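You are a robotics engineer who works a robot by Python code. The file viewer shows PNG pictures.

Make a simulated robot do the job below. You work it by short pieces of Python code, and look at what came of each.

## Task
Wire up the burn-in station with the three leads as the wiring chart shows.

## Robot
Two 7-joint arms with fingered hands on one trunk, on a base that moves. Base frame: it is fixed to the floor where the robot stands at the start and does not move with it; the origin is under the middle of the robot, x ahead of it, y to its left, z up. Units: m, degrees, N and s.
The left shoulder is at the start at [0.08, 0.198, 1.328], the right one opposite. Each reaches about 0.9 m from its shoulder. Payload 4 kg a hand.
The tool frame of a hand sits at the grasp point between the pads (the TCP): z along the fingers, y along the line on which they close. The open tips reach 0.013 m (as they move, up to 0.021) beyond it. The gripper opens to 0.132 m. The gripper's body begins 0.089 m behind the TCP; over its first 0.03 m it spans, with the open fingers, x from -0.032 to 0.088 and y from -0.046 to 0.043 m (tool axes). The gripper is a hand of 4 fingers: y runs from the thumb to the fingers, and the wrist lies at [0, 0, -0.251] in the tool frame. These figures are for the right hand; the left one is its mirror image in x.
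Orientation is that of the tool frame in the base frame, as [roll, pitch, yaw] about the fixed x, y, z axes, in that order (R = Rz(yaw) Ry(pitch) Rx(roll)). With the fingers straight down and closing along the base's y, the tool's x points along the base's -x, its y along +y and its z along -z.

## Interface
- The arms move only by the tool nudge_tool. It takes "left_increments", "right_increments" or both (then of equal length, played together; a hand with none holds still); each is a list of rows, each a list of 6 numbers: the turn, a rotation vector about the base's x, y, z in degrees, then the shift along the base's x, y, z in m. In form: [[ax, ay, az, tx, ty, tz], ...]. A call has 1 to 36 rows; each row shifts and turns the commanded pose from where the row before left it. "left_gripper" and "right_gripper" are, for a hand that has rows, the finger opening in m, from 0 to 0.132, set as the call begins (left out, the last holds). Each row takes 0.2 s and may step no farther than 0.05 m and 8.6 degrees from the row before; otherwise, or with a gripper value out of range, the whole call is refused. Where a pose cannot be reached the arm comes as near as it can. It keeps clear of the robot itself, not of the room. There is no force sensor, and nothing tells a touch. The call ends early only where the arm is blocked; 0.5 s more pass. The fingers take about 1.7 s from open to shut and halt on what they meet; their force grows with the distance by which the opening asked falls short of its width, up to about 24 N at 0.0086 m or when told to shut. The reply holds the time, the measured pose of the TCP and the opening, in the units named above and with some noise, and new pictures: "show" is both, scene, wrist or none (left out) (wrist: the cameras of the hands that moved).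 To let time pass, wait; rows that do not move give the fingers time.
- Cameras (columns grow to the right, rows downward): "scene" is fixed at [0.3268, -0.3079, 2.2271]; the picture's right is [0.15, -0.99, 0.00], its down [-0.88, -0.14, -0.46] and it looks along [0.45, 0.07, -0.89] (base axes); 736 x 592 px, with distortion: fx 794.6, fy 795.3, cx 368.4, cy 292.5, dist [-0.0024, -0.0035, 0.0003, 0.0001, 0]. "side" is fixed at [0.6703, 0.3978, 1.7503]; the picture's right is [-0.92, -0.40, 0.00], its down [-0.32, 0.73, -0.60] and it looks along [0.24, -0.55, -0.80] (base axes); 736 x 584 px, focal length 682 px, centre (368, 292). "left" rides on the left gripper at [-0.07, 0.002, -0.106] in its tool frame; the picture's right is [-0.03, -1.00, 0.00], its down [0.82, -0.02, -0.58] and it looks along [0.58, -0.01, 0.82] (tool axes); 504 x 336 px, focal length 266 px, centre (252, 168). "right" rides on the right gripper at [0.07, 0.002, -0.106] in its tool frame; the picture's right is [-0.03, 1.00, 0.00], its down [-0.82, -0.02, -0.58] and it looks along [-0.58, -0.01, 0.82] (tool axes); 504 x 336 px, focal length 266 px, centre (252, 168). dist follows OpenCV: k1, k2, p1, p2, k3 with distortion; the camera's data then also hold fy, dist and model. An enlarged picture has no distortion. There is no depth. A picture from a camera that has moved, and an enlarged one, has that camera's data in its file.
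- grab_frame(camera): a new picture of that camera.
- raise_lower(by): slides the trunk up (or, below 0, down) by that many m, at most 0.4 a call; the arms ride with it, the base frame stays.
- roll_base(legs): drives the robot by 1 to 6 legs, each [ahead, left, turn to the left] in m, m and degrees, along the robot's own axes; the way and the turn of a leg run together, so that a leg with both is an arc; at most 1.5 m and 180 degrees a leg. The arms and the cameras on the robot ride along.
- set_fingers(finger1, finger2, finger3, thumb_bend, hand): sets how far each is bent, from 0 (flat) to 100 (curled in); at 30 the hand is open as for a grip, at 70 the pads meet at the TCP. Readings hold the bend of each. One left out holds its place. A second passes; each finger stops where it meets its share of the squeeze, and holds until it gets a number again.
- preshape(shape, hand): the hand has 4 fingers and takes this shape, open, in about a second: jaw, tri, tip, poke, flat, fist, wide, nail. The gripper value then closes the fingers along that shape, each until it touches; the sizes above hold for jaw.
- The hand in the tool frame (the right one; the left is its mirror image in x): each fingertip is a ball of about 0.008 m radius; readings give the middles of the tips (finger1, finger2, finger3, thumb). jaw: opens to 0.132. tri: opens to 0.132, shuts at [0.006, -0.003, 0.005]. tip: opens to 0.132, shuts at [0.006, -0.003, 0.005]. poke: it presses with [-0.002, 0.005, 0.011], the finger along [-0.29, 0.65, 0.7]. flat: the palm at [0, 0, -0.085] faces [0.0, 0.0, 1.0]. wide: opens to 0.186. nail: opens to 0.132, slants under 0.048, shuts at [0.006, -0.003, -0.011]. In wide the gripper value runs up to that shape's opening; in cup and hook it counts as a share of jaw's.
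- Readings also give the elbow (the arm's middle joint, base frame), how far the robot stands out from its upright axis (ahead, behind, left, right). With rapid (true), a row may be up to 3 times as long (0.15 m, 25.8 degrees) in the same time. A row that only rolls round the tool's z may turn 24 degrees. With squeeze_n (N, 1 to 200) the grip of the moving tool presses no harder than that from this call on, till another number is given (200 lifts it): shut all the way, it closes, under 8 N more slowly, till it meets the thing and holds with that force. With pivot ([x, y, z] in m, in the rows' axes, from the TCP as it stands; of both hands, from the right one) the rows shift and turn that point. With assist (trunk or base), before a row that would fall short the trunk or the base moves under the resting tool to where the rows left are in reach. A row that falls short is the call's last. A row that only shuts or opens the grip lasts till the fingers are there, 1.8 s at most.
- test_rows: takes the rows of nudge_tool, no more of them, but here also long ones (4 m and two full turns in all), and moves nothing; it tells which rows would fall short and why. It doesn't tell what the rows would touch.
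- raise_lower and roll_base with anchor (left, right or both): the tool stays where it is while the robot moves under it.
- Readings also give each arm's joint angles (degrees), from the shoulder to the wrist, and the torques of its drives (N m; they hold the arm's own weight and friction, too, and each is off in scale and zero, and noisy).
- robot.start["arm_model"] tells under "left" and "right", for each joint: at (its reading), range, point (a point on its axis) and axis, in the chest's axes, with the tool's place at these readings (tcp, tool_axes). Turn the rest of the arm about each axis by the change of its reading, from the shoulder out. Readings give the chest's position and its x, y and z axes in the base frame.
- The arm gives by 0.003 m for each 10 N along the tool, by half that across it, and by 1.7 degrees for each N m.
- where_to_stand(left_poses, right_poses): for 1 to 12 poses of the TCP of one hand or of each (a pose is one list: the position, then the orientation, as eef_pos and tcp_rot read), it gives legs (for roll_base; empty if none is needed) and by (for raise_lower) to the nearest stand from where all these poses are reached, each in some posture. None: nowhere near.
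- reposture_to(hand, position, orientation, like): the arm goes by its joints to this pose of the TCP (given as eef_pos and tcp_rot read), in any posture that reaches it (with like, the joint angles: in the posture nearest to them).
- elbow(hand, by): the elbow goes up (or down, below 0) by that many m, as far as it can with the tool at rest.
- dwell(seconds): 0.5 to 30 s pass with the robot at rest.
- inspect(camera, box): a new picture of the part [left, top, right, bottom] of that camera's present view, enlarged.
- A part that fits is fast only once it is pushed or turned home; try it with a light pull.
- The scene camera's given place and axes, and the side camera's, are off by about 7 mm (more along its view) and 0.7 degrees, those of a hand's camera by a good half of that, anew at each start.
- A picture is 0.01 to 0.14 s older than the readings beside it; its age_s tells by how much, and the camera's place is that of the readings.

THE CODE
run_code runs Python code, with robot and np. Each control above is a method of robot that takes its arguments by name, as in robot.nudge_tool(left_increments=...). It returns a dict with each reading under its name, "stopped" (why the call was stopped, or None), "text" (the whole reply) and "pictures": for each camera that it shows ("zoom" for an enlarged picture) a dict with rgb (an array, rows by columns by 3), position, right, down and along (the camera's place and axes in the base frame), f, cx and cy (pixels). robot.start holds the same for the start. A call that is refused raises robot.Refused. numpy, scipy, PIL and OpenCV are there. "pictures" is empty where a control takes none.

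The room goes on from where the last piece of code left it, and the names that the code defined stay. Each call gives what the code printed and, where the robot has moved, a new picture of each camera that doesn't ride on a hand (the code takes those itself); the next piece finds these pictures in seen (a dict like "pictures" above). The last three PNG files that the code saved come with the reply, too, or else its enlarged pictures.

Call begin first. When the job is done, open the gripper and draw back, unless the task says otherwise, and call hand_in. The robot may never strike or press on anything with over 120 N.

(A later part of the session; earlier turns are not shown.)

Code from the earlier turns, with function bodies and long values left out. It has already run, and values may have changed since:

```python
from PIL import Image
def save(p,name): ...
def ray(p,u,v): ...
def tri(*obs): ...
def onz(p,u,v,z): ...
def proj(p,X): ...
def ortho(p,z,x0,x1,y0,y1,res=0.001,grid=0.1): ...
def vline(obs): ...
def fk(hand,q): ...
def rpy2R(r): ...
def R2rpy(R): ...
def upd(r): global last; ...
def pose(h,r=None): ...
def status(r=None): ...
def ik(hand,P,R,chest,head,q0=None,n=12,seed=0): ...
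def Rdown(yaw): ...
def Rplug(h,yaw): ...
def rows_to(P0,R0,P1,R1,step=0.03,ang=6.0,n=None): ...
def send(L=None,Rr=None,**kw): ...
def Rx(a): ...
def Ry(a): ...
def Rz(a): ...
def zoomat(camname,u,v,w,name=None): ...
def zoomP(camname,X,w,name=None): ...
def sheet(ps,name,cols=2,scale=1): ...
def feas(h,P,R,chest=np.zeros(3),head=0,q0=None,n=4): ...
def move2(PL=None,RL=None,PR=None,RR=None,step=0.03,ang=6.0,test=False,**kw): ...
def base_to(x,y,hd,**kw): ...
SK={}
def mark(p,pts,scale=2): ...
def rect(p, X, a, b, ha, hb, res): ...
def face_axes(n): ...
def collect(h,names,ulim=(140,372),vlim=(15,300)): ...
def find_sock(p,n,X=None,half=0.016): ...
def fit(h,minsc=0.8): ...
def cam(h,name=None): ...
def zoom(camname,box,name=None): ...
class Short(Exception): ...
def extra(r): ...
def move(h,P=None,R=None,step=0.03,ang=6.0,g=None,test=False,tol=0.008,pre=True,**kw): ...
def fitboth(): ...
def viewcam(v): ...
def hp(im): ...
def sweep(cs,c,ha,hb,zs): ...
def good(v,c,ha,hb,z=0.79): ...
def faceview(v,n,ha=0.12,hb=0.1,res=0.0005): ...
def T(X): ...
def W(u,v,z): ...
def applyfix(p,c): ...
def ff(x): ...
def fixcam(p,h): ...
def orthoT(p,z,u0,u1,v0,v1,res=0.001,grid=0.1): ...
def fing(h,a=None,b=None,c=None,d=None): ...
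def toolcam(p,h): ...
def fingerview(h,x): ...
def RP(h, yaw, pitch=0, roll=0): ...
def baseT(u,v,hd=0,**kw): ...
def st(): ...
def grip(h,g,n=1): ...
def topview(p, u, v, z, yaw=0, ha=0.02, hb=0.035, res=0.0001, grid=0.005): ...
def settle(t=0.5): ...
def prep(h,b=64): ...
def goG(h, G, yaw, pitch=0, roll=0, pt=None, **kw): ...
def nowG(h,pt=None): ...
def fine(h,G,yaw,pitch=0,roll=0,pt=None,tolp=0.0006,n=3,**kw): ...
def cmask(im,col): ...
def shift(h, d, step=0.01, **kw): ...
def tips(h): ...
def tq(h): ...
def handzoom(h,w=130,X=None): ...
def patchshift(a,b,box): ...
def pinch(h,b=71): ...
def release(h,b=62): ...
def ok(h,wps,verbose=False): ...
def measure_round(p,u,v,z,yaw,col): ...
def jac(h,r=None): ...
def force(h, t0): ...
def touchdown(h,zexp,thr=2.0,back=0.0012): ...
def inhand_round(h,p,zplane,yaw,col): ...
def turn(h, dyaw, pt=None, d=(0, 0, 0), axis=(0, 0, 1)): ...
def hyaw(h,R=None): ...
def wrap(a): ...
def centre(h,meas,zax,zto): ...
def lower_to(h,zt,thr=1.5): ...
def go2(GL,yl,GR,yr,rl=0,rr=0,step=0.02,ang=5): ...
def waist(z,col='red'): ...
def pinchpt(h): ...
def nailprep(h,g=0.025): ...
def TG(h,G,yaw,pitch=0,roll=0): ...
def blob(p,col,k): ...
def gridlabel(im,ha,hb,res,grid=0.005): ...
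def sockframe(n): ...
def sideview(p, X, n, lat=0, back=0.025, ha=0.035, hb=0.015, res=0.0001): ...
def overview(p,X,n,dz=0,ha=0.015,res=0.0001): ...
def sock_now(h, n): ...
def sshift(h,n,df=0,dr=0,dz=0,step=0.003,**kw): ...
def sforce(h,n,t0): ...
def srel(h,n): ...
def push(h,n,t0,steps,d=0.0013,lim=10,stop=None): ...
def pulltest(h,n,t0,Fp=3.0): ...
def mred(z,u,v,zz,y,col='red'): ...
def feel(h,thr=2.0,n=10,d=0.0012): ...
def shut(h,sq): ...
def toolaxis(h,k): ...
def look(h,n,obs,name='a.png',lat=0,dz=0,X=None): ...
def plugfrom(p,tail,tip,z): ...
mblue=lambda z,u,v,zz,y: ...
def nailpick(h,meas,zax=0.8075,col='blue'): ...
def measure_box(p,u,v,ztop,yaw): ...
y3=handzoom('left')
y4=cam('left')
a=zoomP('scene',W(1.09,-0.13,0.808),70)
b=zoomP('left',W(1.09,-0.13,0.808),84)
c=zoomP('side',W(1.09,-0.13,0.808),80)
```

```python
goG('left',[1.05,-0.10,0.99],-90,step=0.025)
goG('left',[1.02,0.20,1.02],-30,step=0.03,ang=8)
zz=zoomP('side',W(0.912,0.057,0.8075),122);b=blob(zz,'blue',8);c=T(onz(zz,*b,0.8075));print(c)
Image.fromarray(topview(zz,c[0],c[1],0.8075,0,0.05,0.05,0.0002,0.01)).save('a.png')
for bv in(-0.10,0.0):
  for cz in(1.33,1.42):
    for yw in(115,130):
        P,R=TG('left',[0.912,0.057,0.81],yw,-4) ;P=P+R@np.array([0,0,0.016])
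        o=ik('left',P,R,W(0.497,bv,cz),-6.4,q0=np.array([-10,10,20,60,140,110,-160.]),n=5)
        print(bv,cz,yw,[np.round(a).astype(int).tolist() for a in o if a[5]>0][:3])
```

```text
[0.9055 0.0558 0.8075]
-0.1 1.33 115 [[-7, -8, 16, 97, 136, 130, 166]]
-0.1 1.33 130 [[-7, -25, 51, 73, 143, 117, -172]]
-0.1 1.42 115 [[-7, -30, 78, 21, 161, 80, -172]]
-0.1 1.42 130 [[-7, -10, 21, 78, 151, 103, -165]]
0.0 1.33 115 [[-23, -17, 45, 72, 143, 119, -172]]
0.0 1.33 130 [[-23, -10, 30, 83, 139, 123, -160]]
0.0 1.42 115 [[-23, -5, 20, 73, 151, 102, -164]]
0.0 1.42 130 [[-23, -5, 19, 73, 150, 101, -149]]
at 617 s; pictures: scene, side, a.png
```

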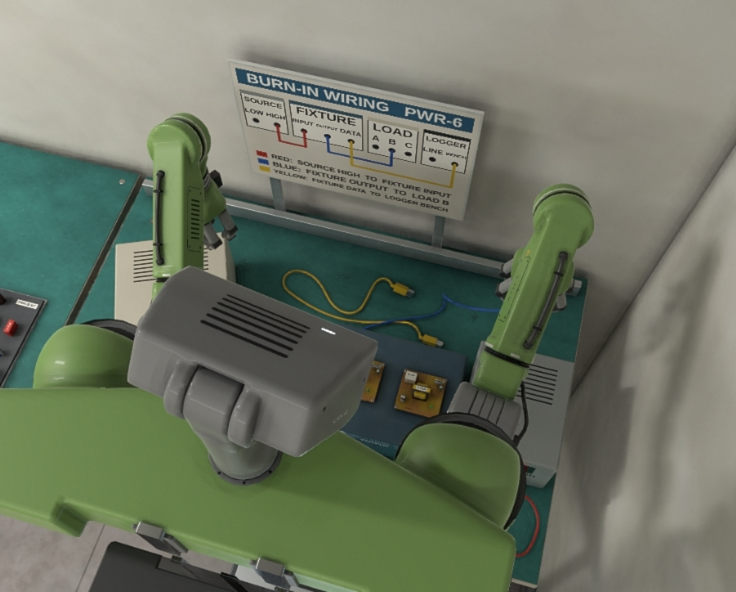

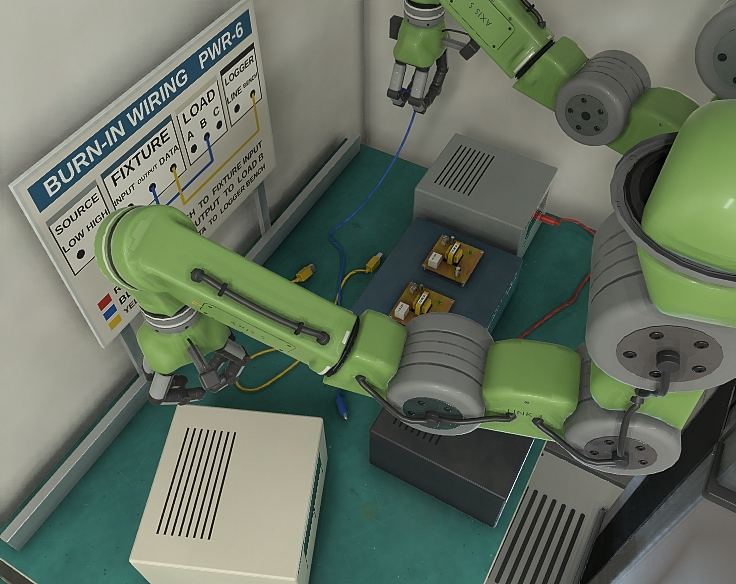

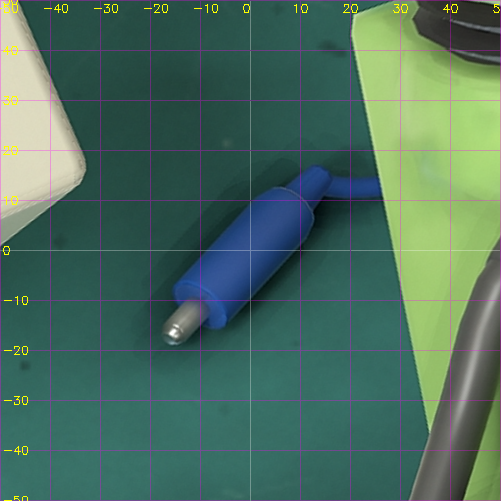

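```python
nailprep('left');GB=0.0175
goG('left',[0.99,0.15,1.02],-100,ang=8)
upd(robot.raise_lower(by=0.07))
baseT(0.49,0.0,0)
goG('left',[0.95,0.10,1.0],-170,0,ang=8)
goG('left',[0.91,0.06,0.95],-205,-2,ang=8)
goG('left',[0.907,0.0545,0.86],-221,-4,step=0.015)
goG('left',[0.907,0.0545,0.835],-223,-4,step=0.01)
z=handzoom('left',160);print(mblue(z,0.907,0.0545,0.8075,137))
sheet([z,cam('left')],'a.png');st()
```

```text
left 0.0237 [[-0.0178, 0.02, -0.0107], [0.0184, 0.0206, -0.0111], [0.018, -0.0204, -0.0108], [-0.018, -0.0202, -0.0109]]
base [0.4854, -0.0532, -6.4] []
{'sh': array([0.8954, 0.0667, 0.8075]), 'G': array([0.9083, 0.0549, 0.8075]), 'yaw': 137.5, 'w': 12.4, 'n': 304}
left T [0.9202 0.0435 0.8263] yaw 137.1 pitch -3.9 roll -0.2 bend [68.0, 68.0, 68.0, 52.0] q [-22, -24, 62, 46, 152, 96, -139] elb [0.63 0.17 1.15]
right T [ 1.0001 -0.2685  1.129 ] yaw 0.2 pitch 0.2 roll 0.1 bend [74.0, 74.0, 73.0, 84.0] q [8, -8, 94, 32, 107, 163, 8] elb [ 0.71 -0.22  1.27]
base T [ 0.4883 -0.0009] -0.3 chest z 1.4105 t 634.3
at 634 s; pictures: scene, side, a.png
```

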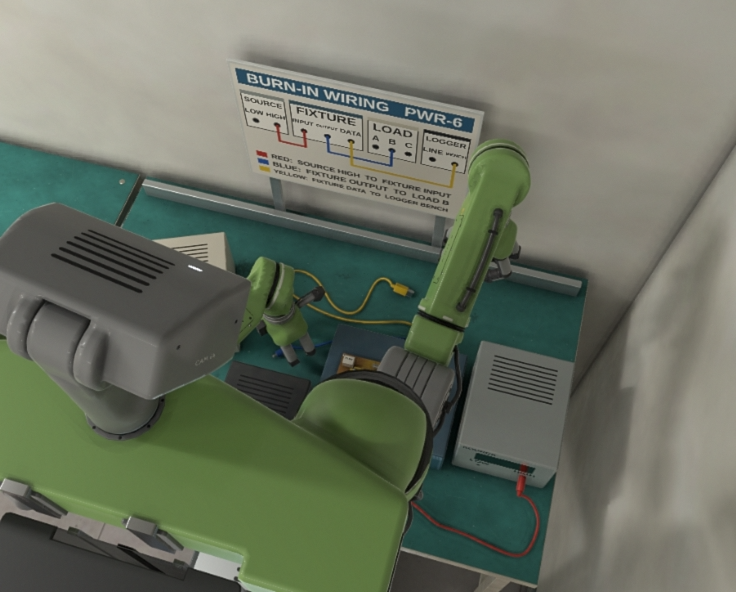

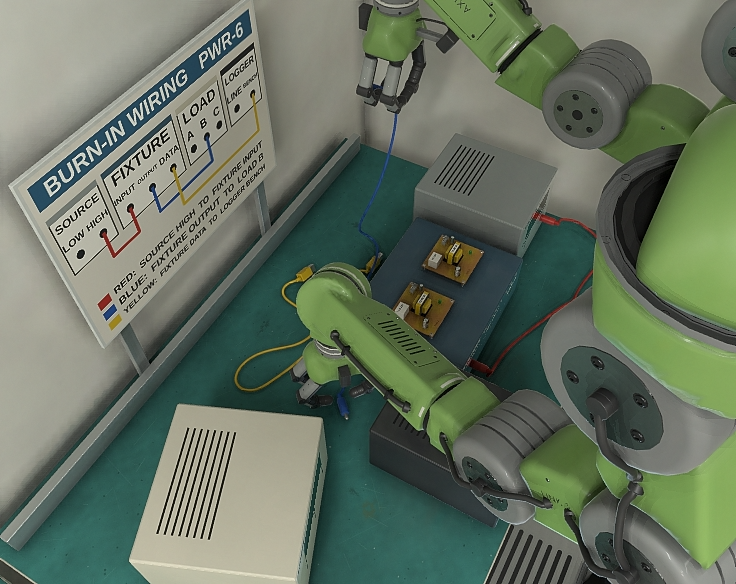

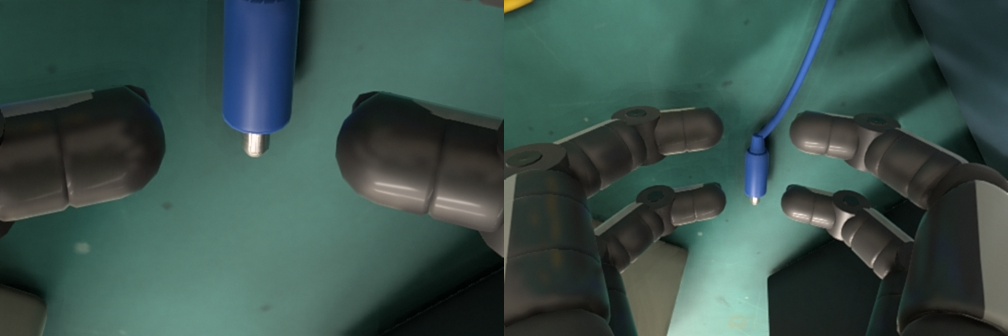

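```python
GB=0.018
goG('left',[0.9085,0.0548,0.832],-222.5,-1.5,step=0.01)
o=nailpick('left',mblue)
sheet(o,'a.png',cols=3)
```

```text
centre [-0.0027  0.001  -0.009 ] -0.5 12.7 181
centre [ 0.0011 -0.0018 -0.0063] -0.3 12.5 177
feel [(0.8153, 0.3), (0.8148, 0.6), (0.8128, 0.8), (0.8123, 1.1), (0.8102, 0.4), (0.8095, 1.6), (0.8096, 1.3), (0.8093, 4.2)]
shut [[-0.0181, 0.0006, -0.0117], [0.0177, 0.0117, -0.0113], [0.018, -0.0114, -0.0111], [-0.0184, -0.0115, -0.012]]
shut [[-0.0185, 0.0012, -0.0121], [0.0177, 0.0117, -0.0113], [0.018, -0.0114, -0.0111], [-0.0178, -0.0098, -0.0118]]
waist 61.25 48.625
at 647 s; pictures: scene, side, a.png
```

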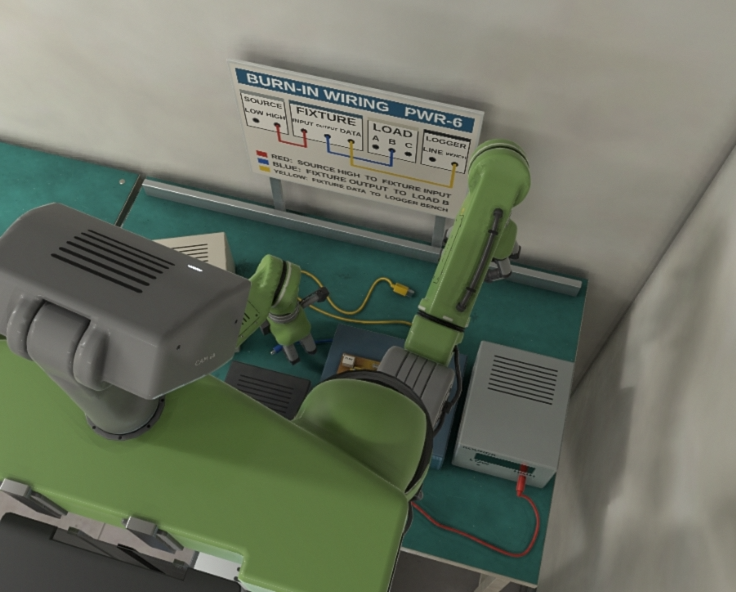

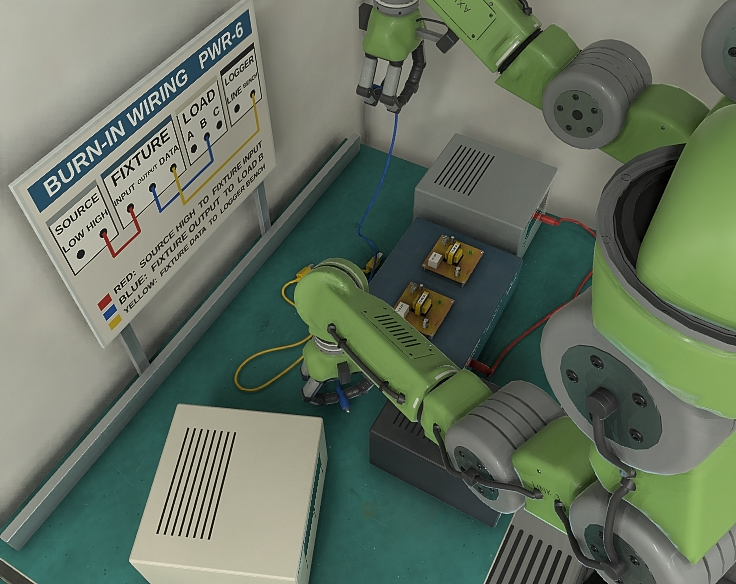

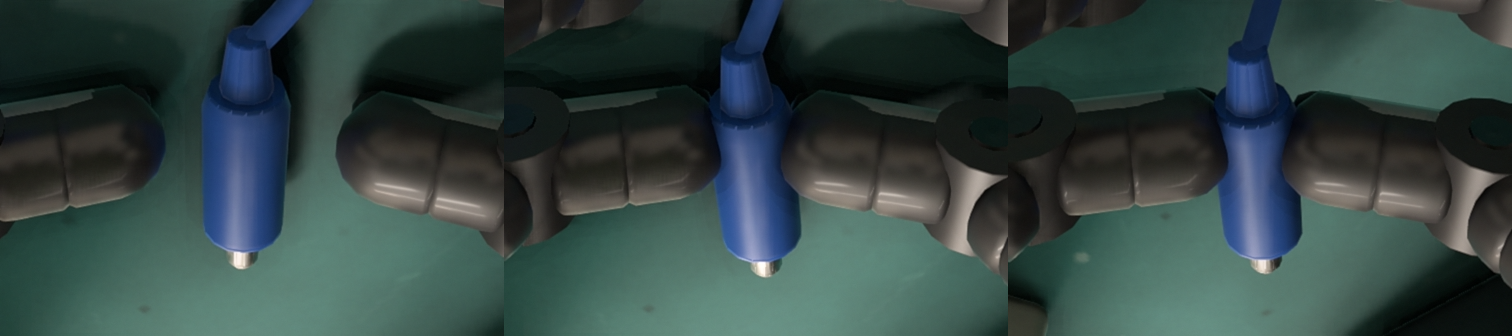

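```python
goG('left',[0.915,0.055,0.90],-215,0,step=0.015)
goG('left',[0.94,0.08,1.0],-190,0,step=0.015)
a=zoom('scene',[255,240,505,400])
goG('left',[0.99,0.15,1.10],-100,0,step=0.015,ang=6)
goG('left',[1.04,0.20,1.135],0,0,step=0.015,ang=6);settle(1.5)
st()
sheet([a,np.vstack([handzoom('left',160)['rgb'],handzoom('right',160)['rgb']])],'a.png')
```

```text
left T [1.0225 0.2005 1.1226] yaw 0.3 pitch -0.1 roll 0.2 bend [78.0, 73.0, 74.0, 88.0] q [1, -2, 87, 34, 104, 165, 14] elb [0.74 0.2  1.26]
right T [ 0.9995 -0.268   1.1295] yaw 0.2 pitch 0.2 roll 0.1 bend [74.0, 74.0, 73.0, 84.0] q [8, -8, 94, 32, 107, 163, 8] elb [ 0.71 -0.22  1.27]
base T [ 0.4883 -0.0009] -0.3 chest z 1.4106 t 659.5
at 659 s; pictures: scene, side, a.png
```

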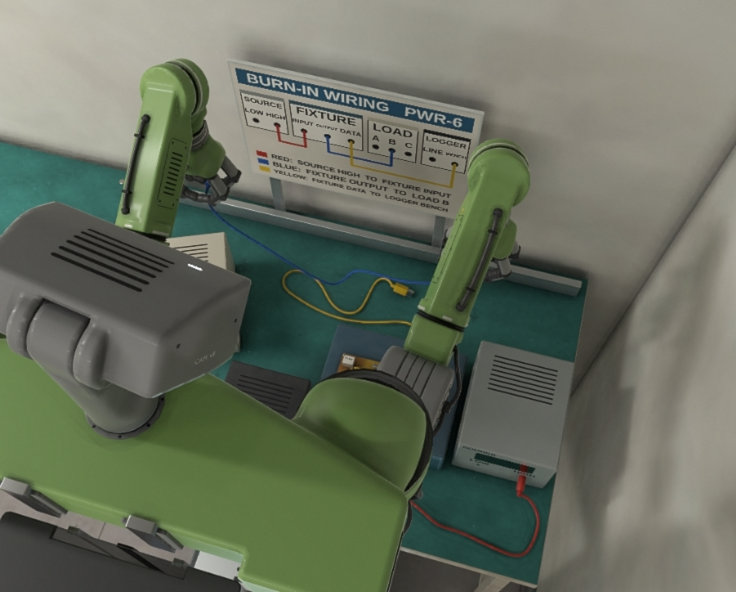

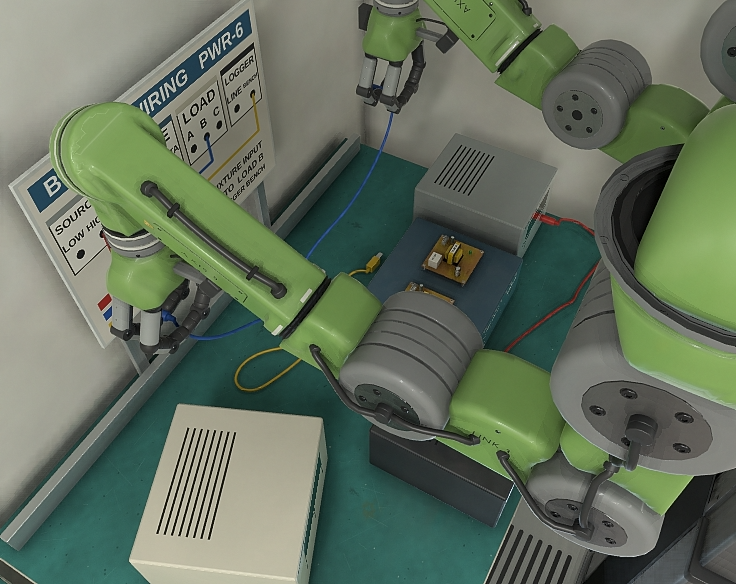

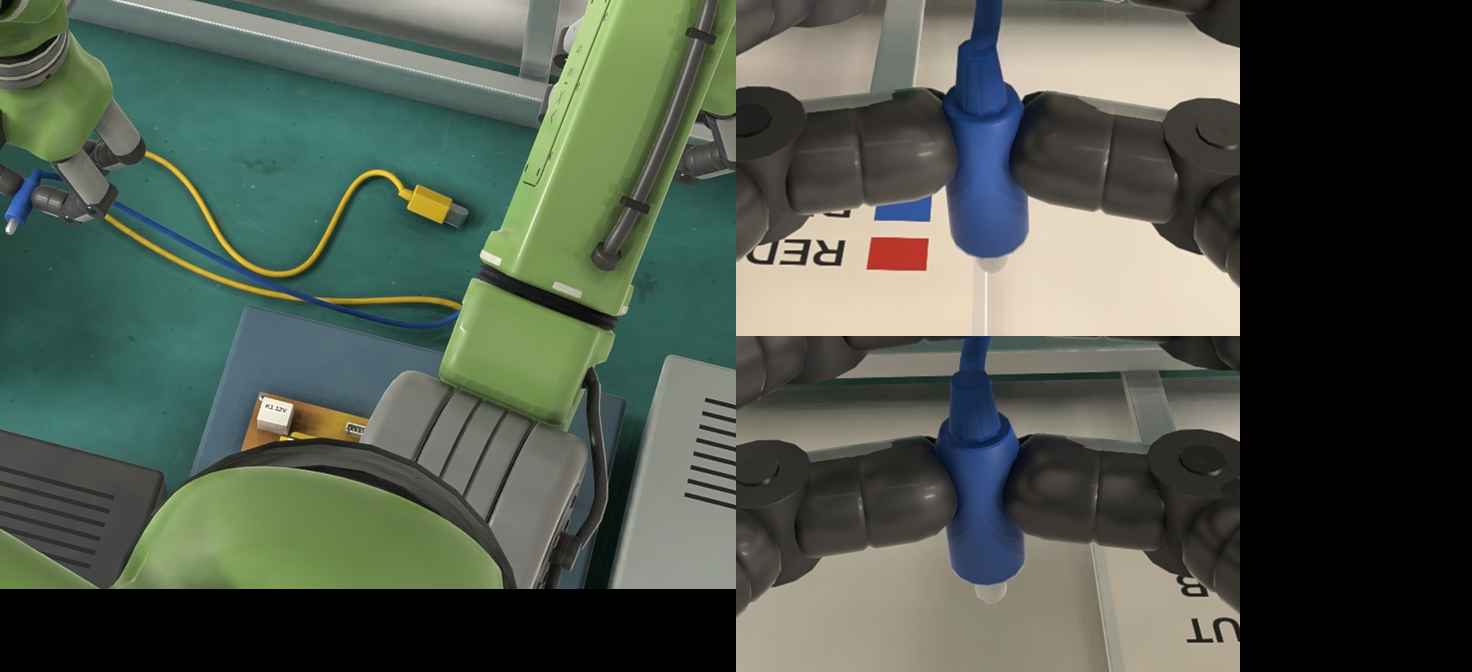

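```python
baseT(0.25,0.0,0);settle(2)
go2([0.78,0.23,1.06],15,[0.75,-0.23,1.05],0,step=0.01);settle(1.5)
go2([0.765,0.225,0.96],23,[0.71,-0.20,0.95],0,step=0.01);settle(1)
go2([0.77,0.205,0.87],23,[0.695,-0.19,0.885],0,step=0.008);settle(1)
st()
sheet([cam('left'),cam('right')],'a.png')
```

```text
base [0.2449, -0.0291, -6.4] []
left T [0.7524 0.1965 0.8595] yaw 23.1 pitch 0.2 roll -0.2 bend [78.0, 73.0, 74.0, 88.0] q [1, -4, 38, 59, 142, 114, 75] elb [0.44 0.2  1.13]
right T [ 0.6725 -0.1874  0.8718] yaw 0.1 pitch -0.1 roll -0.1 bend [74.0, 74.0, 73.0, 84.0] q [-2, -24, 49, 72, 139, 119, 51] elb [ 0.36 -0.2   1.12]
base T [ 0.2468 -0.0026] -0.2 chest z 1.4139 t 676.7
at 677 s; pictures: scene, side, a.png
```

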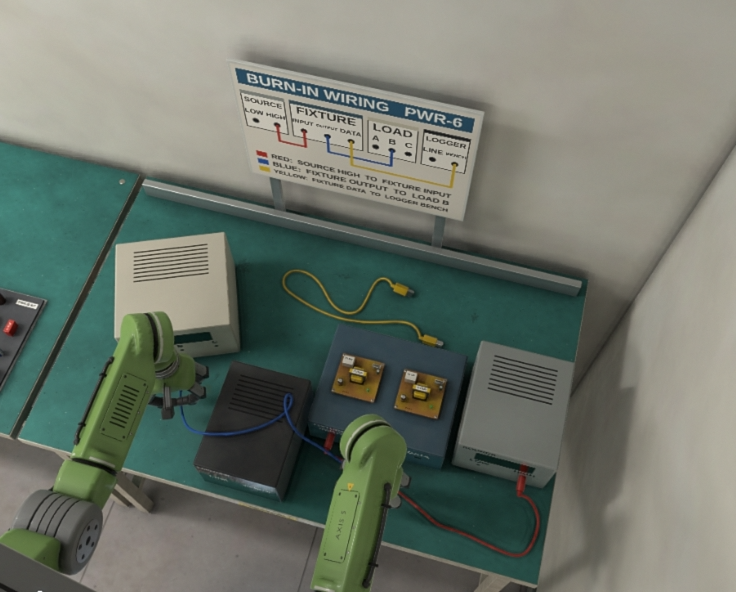

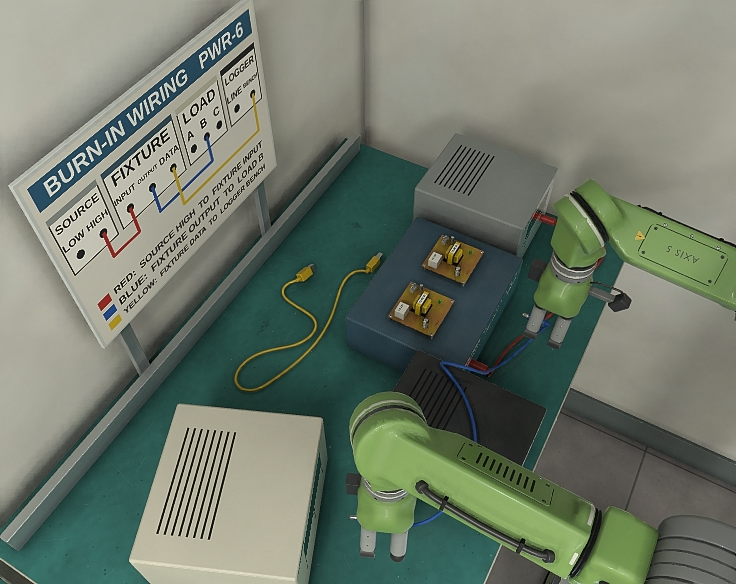

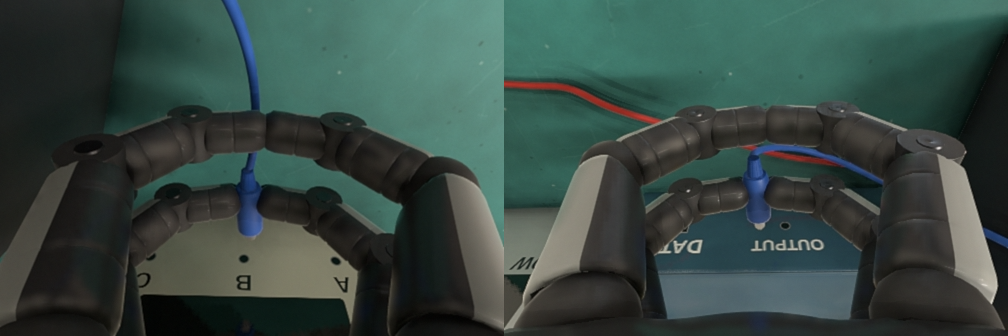

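```python
goG('right',[0.71,-0.1697,0.849],-4,0,step=0.008);settle(0.5)
Xs,sc=sock_now('right','OUTPUT');print(T(Xs),T(SK['OUTPUT']),sc,srel('right','OUTPUT'))
zo,zh=look('right','OUTPUT','side')
```

```text
[ 0.7575 -0.1692  0.8486] [ 0.7575 -0.1697  0.846 ] 1.014573574066162 [-46.    0.1   3.2]
at 679 s; pictures: scene, side, a.png
```

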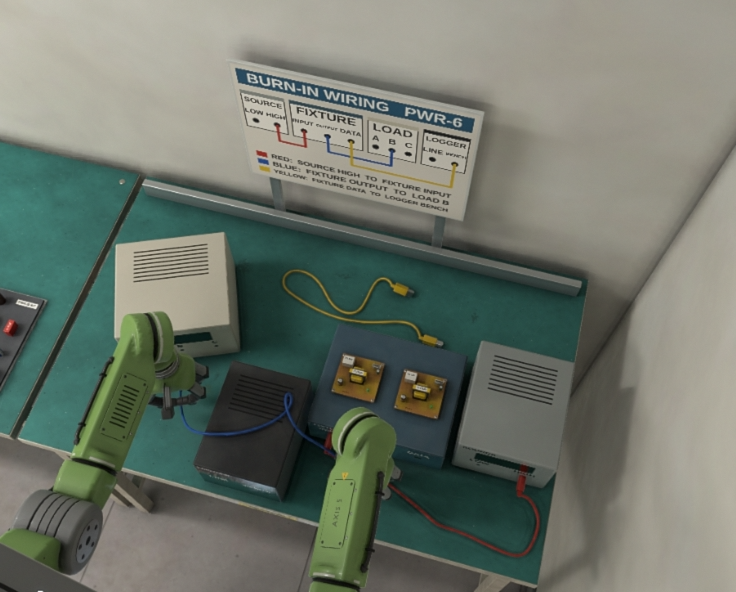

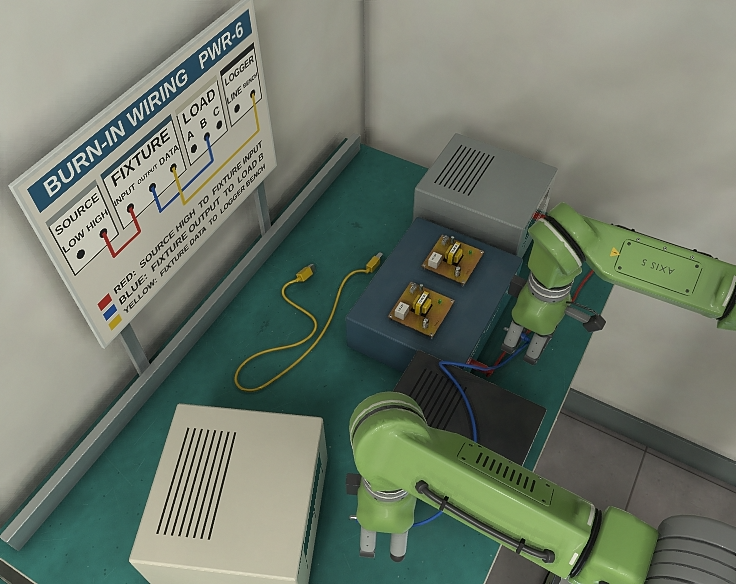

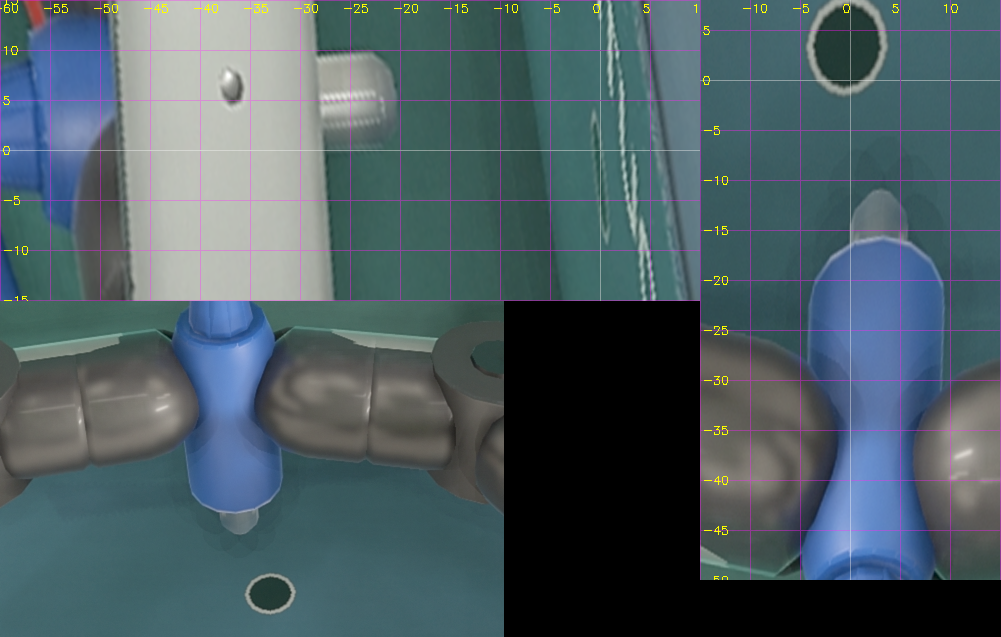

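```python
turn('right',2.3)
# right tool y points to the plug's left; a positive turn about it lowers the nose
turn('right',1.0,axis=toolaxis('right',1))
sshift('right','OUTPUT',0.0135,-0.0023,-0.0027);settle(0.5);print(srel('right','OUTPUT'));st()
zo,zh=look('right','OUTPUT','side')
```

```text
[-32.9  -2.    1.3]
left T [0.7523 0.1965 0.8595] yaw 23.1 pitch 0.2 roll -0.2 bend [78.0, 73.0, 74.0, 88.0] q [1, -4, 38, 59, 142, 114, 75] elb [0.44 0.2  1.13]
right T [ 0.7065 -0.1671  0.8366] yaw -1.9 pitch -0.9 roll 0.1 bend [74.0, 74.0, 73.0, 84.0] q [-5, -12, 40, 63, 144, 112, 60] elb [ 0.4  -0.19  1.12]
base T [ 0.2468 -0.0026] -0.2 chest z 1.4139 t 681.5
at 682 s; pictures: scene, side, a.png
```

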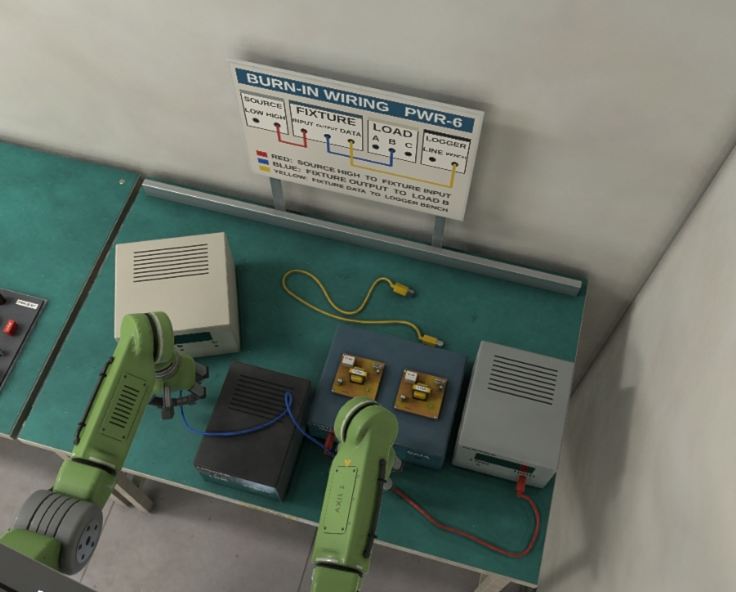

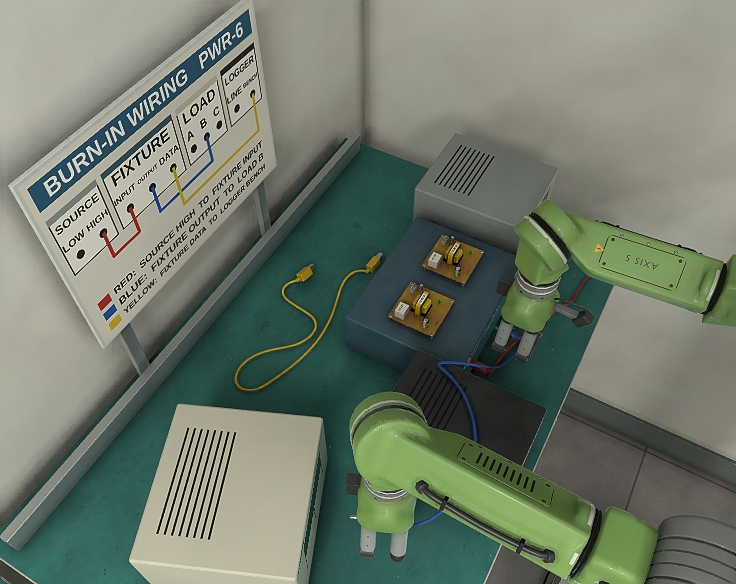

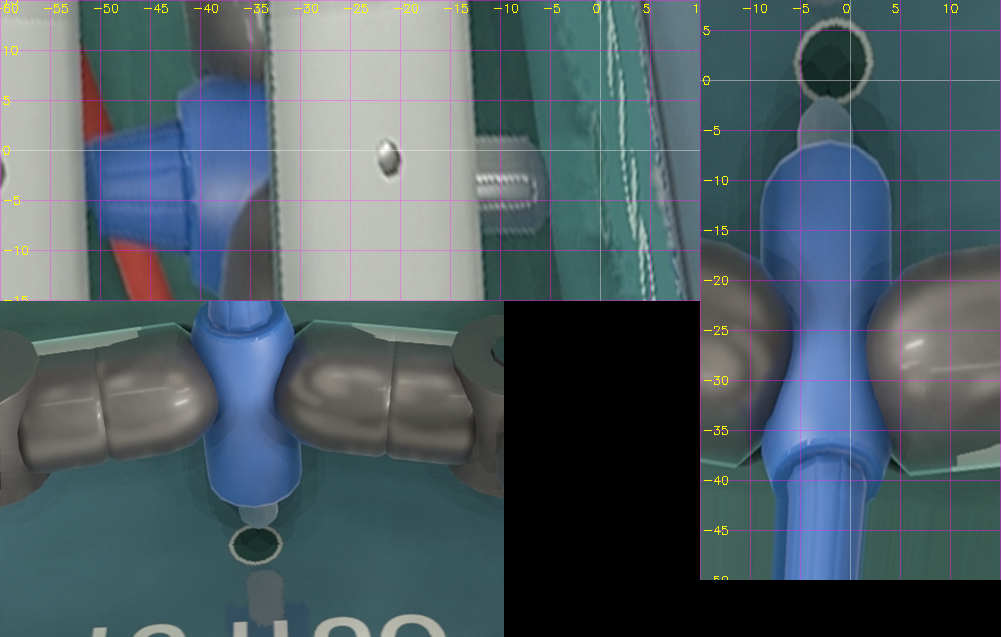

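```python
import inspect as _i
print(st())
```

```text
left T [0.7523 0.1965 0.8595] yaw 23.1 pitch 0.2 roll -0.2 bend [78.0, 73.0, 74.0, 88.0] q [1, -4, 38, 59, 142, 114, 75] elb [0.44 0.2  1.13]
right T [ 0.7065 -0.1671  0.8366] yaw -1.9 pitch -0.9 roll 0.1 bend [74.0, 74.0, 73.0, 84.0] q [-5, -12, 40, 63, 144, 112, 60] elb [ 0.4  -0.19  1.12]
base T [ 0.2468 -0.0026] -0.2 chest z 1.4139 t 681.5
None
at 682 s; pictures: none, as the robot has not moved
```

```python
sshift('right','OUTPUT',0.003,+0.0009,-0.0004);settle(0.5)
print(srel('right','OUTPUT'))
t0=tq('right')
_=look('right','OUTPUT','side')
```

```text
[-29.1  -0.7  -0.3]
at 683 s; pictures: scene, side, a.png
```

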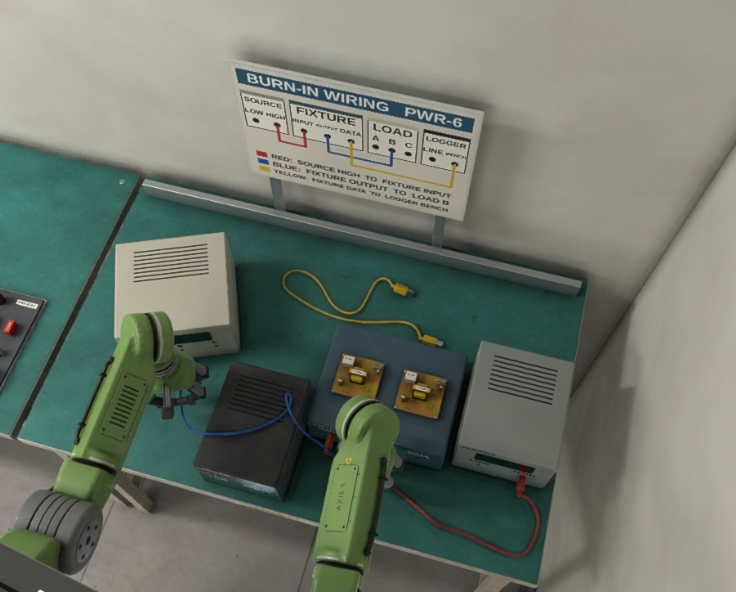

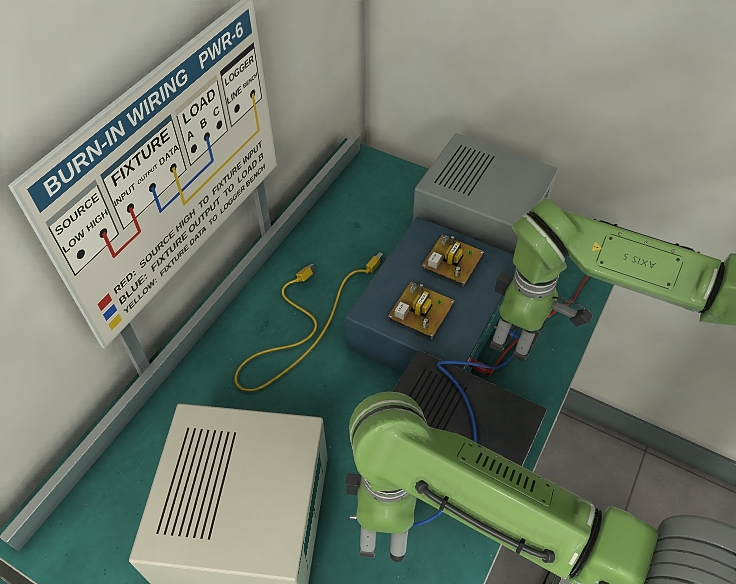

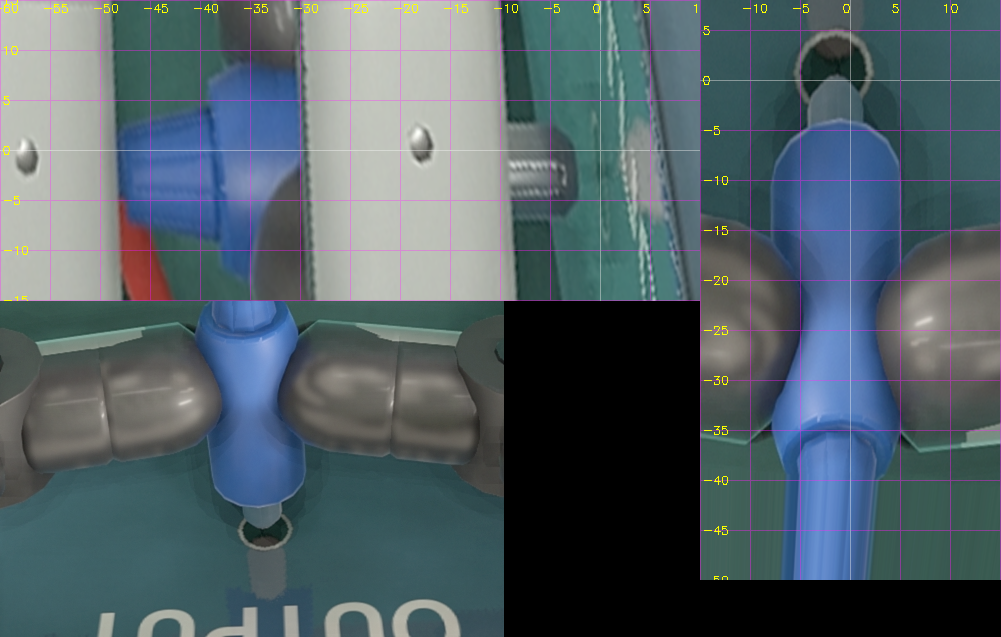

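```python
push('right','OUTPUT',t0,8,lim=4.5)
_=look('right','OUTPUT','side')
```

```text
[-28.1  -1.    0.3] [-0.5  0.2  0.9]
[-26.4  -1.6   0.8] [-0.1  0.   0.3]
[-27.1  -0.3   1.6] [-2.5 -0.7  0.5]
[-27.   -0.4   1.7] [-2.5 -0.3 -0.1]
[-25.6  -1.3  -0.4] [-3.7  0.3  0.8]
[-25.1  -1.    0.5] [-5.2  0.6  1.1]
at 686 s; pictures: scene, side, a.png
```

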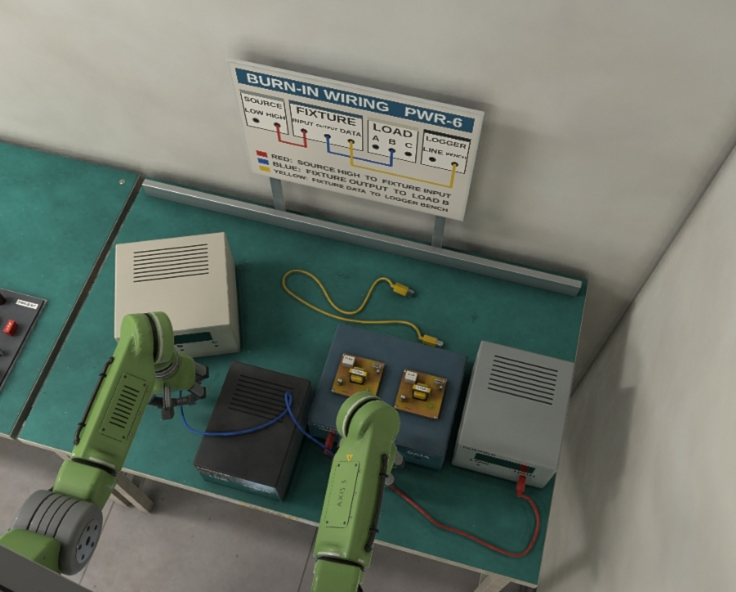

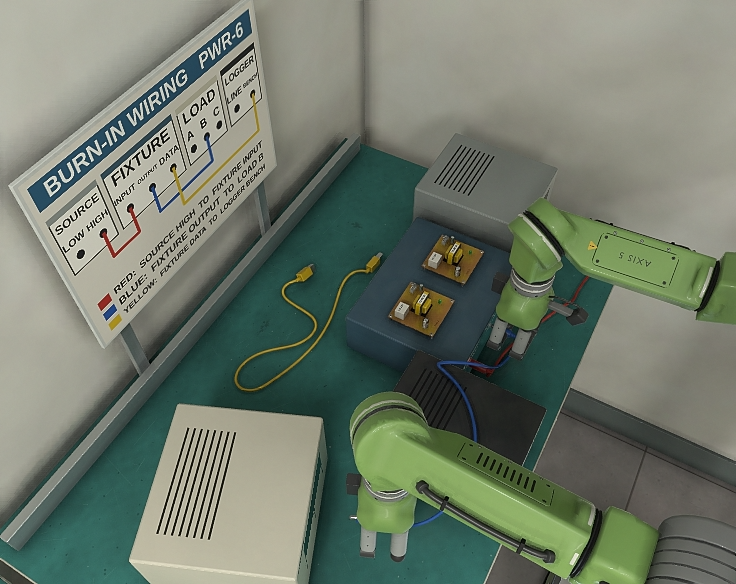

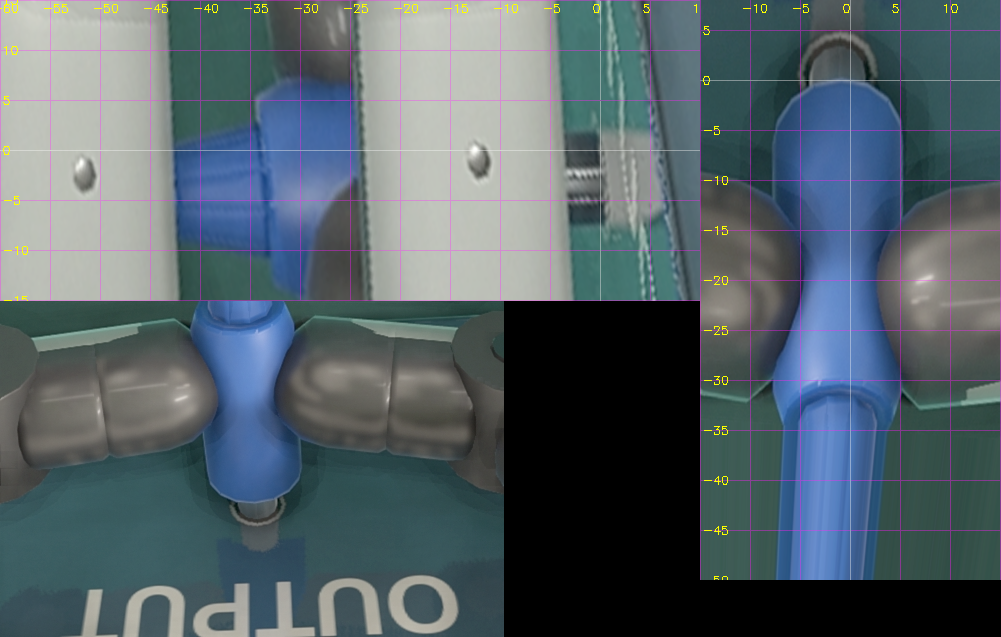

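```python
shut('right',24)
push('right','OUTPUT',t0,14,lim=15.5)
_=look('right','OUTPUT','side')
```

```text
shut [[0.0178, 0.0091, -0.0132], [-0.0179, 0.0101, -0.0125], [-0.0177, -0.0121, -0.0122], [0.0173, -0.0015, -0.012]]
[-24.8  -0.7   0.6] [-5.6 -0.9  0.8]
[-23.5  -1.5  -0.3] [-8.  -0.6  1.7]
[-22.5  -1.   -1.1] [-10.3   0.    2.5]
[-22.1  -1.   -1.3] [-11.6   0.3   2.9]
[-20.3  -1.4  -1.6] [-13.2   0.8   3.4]
[-20.1  -1.5  -1.1] [-12.5   0.5   1.8]
[-18.5  -1.7  -0.6] [-9.9 -0.1  2.1]
[-16.5  -1.7   0.2] [-11.5  -0.9   2.7]
[-16.4  -1.7   0.1] [-14.2  -0.8   4.6]
[-16.  -2.   0.] [-17.2  -0.    4. ]
at 691 s; pictures: scene, side, a.png
```

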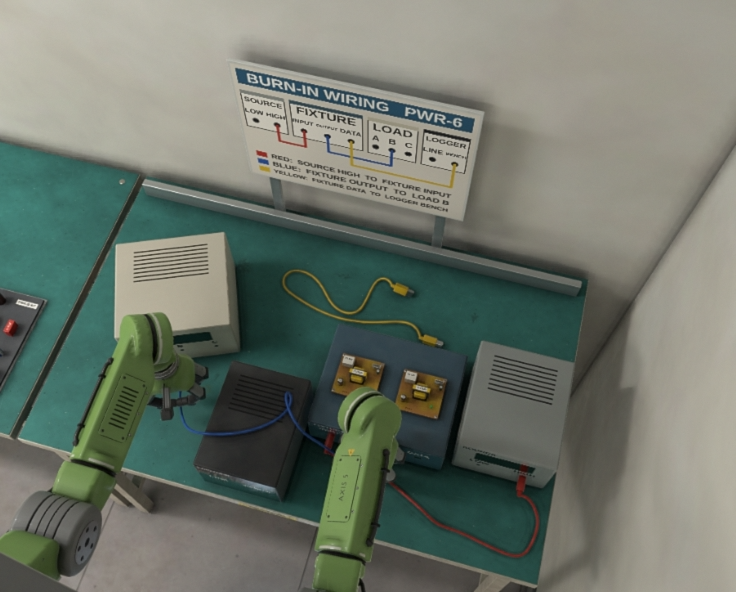

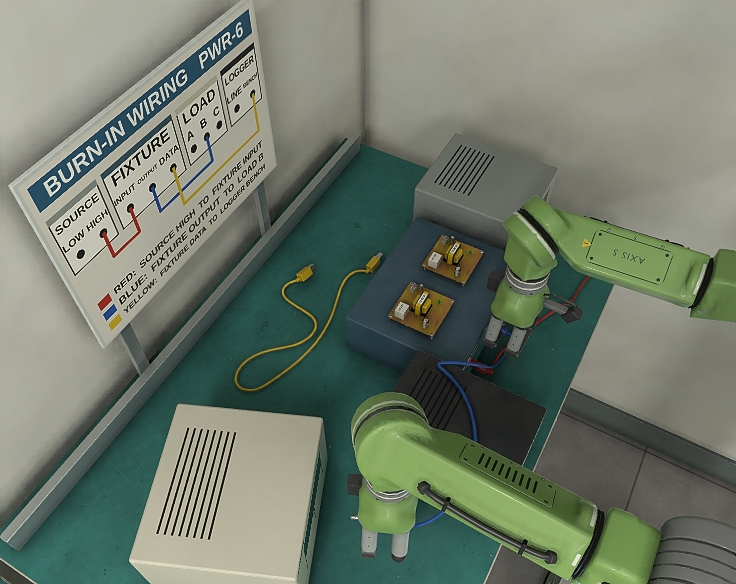

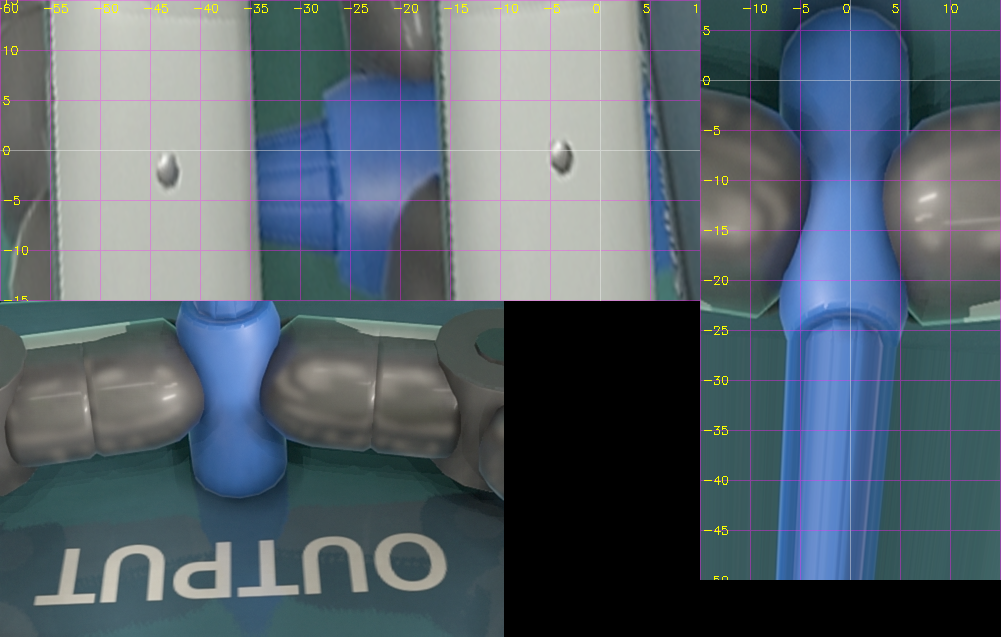

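```python
sshift('right','OUTPUT',-0.004);print(srel('right','OUTPUT'),sforce('right','OUTPUT',t0))
pulltest('right','OUTPUT',t0)
_=look('right','OUTPUT','side')
```

```text
[-16.1  -2.    0.3] [-9.5 -0.3  2.5]
pull [-16.3  -2.2   0.7] [-5.   0.3  0.5]
pull [-15.9  -0.8   0.1] [-3.3  0.1  0.1]
pull [-16.   -0.8   0.1] [-2.  -0.5  0.8]
pull [-16.   -0.8   0.1] [-1.5 -0.3  1. ]
pull [-16.2  -0.9   0.1] [1.3 0.8 0. ]
pull [-16.4  -0.9   0.1] [ 4.   0.5 -0.4]
at 694 s; pictures: scene, side, a.png
```

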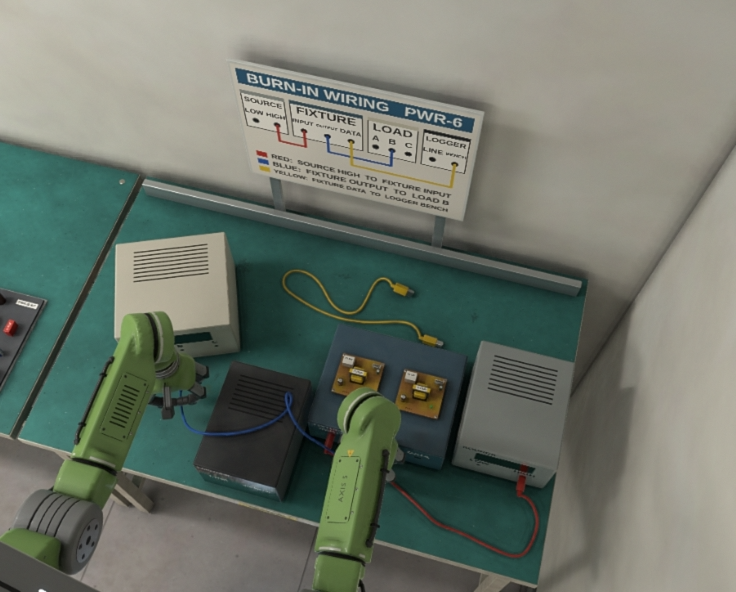

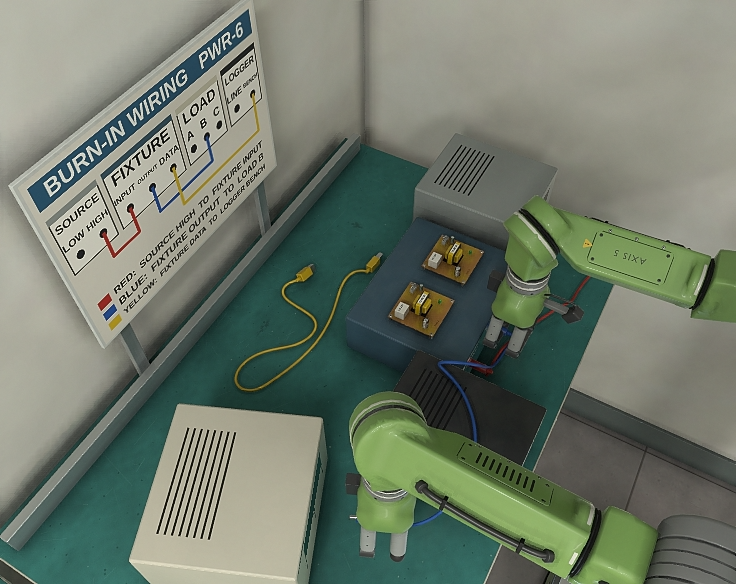

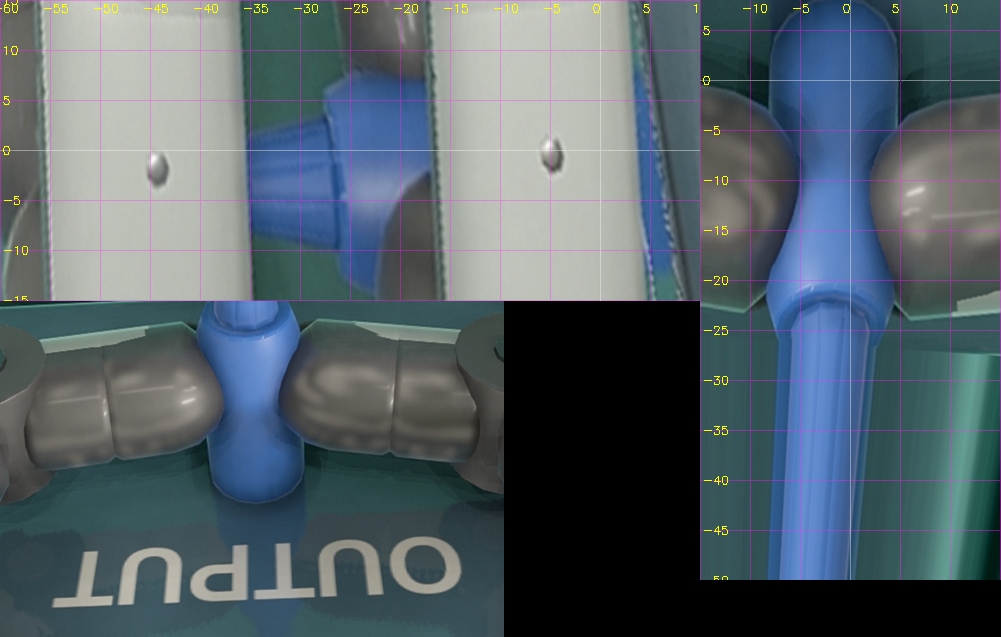

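```python
push('right','OUTPUT',t0,8,lim=4)
sshift('right','OUTPUT',-0.0015);print(sforce('right','OUTPUT',t0))
grip('right',0.026);settle(1.2)
a=handzoom('right',200)
shift('right',[0,0,0.02],0.005);b=handzoom('right',200)
print(sforce('right','OUTPUT',t0))
sheet([a,b,cam('right')],'a.png',3)
```

```text
[-16.4  -1.    0. ] [2.3 1.3 0.7]
[-16.4  -1.   -0.1] [0.3 0.1 1.7]
[-16.4  -1.   -0.3] [-2.2  0.9  3.2]
[-16.3  -0.8  -0.5] [-5.1 -0.4  3.8]
[-1.1 -1.8 -0.6]
[ 0.1 -0.2 -0.1]
at 699 s; pictures: scene, side, a.png
```

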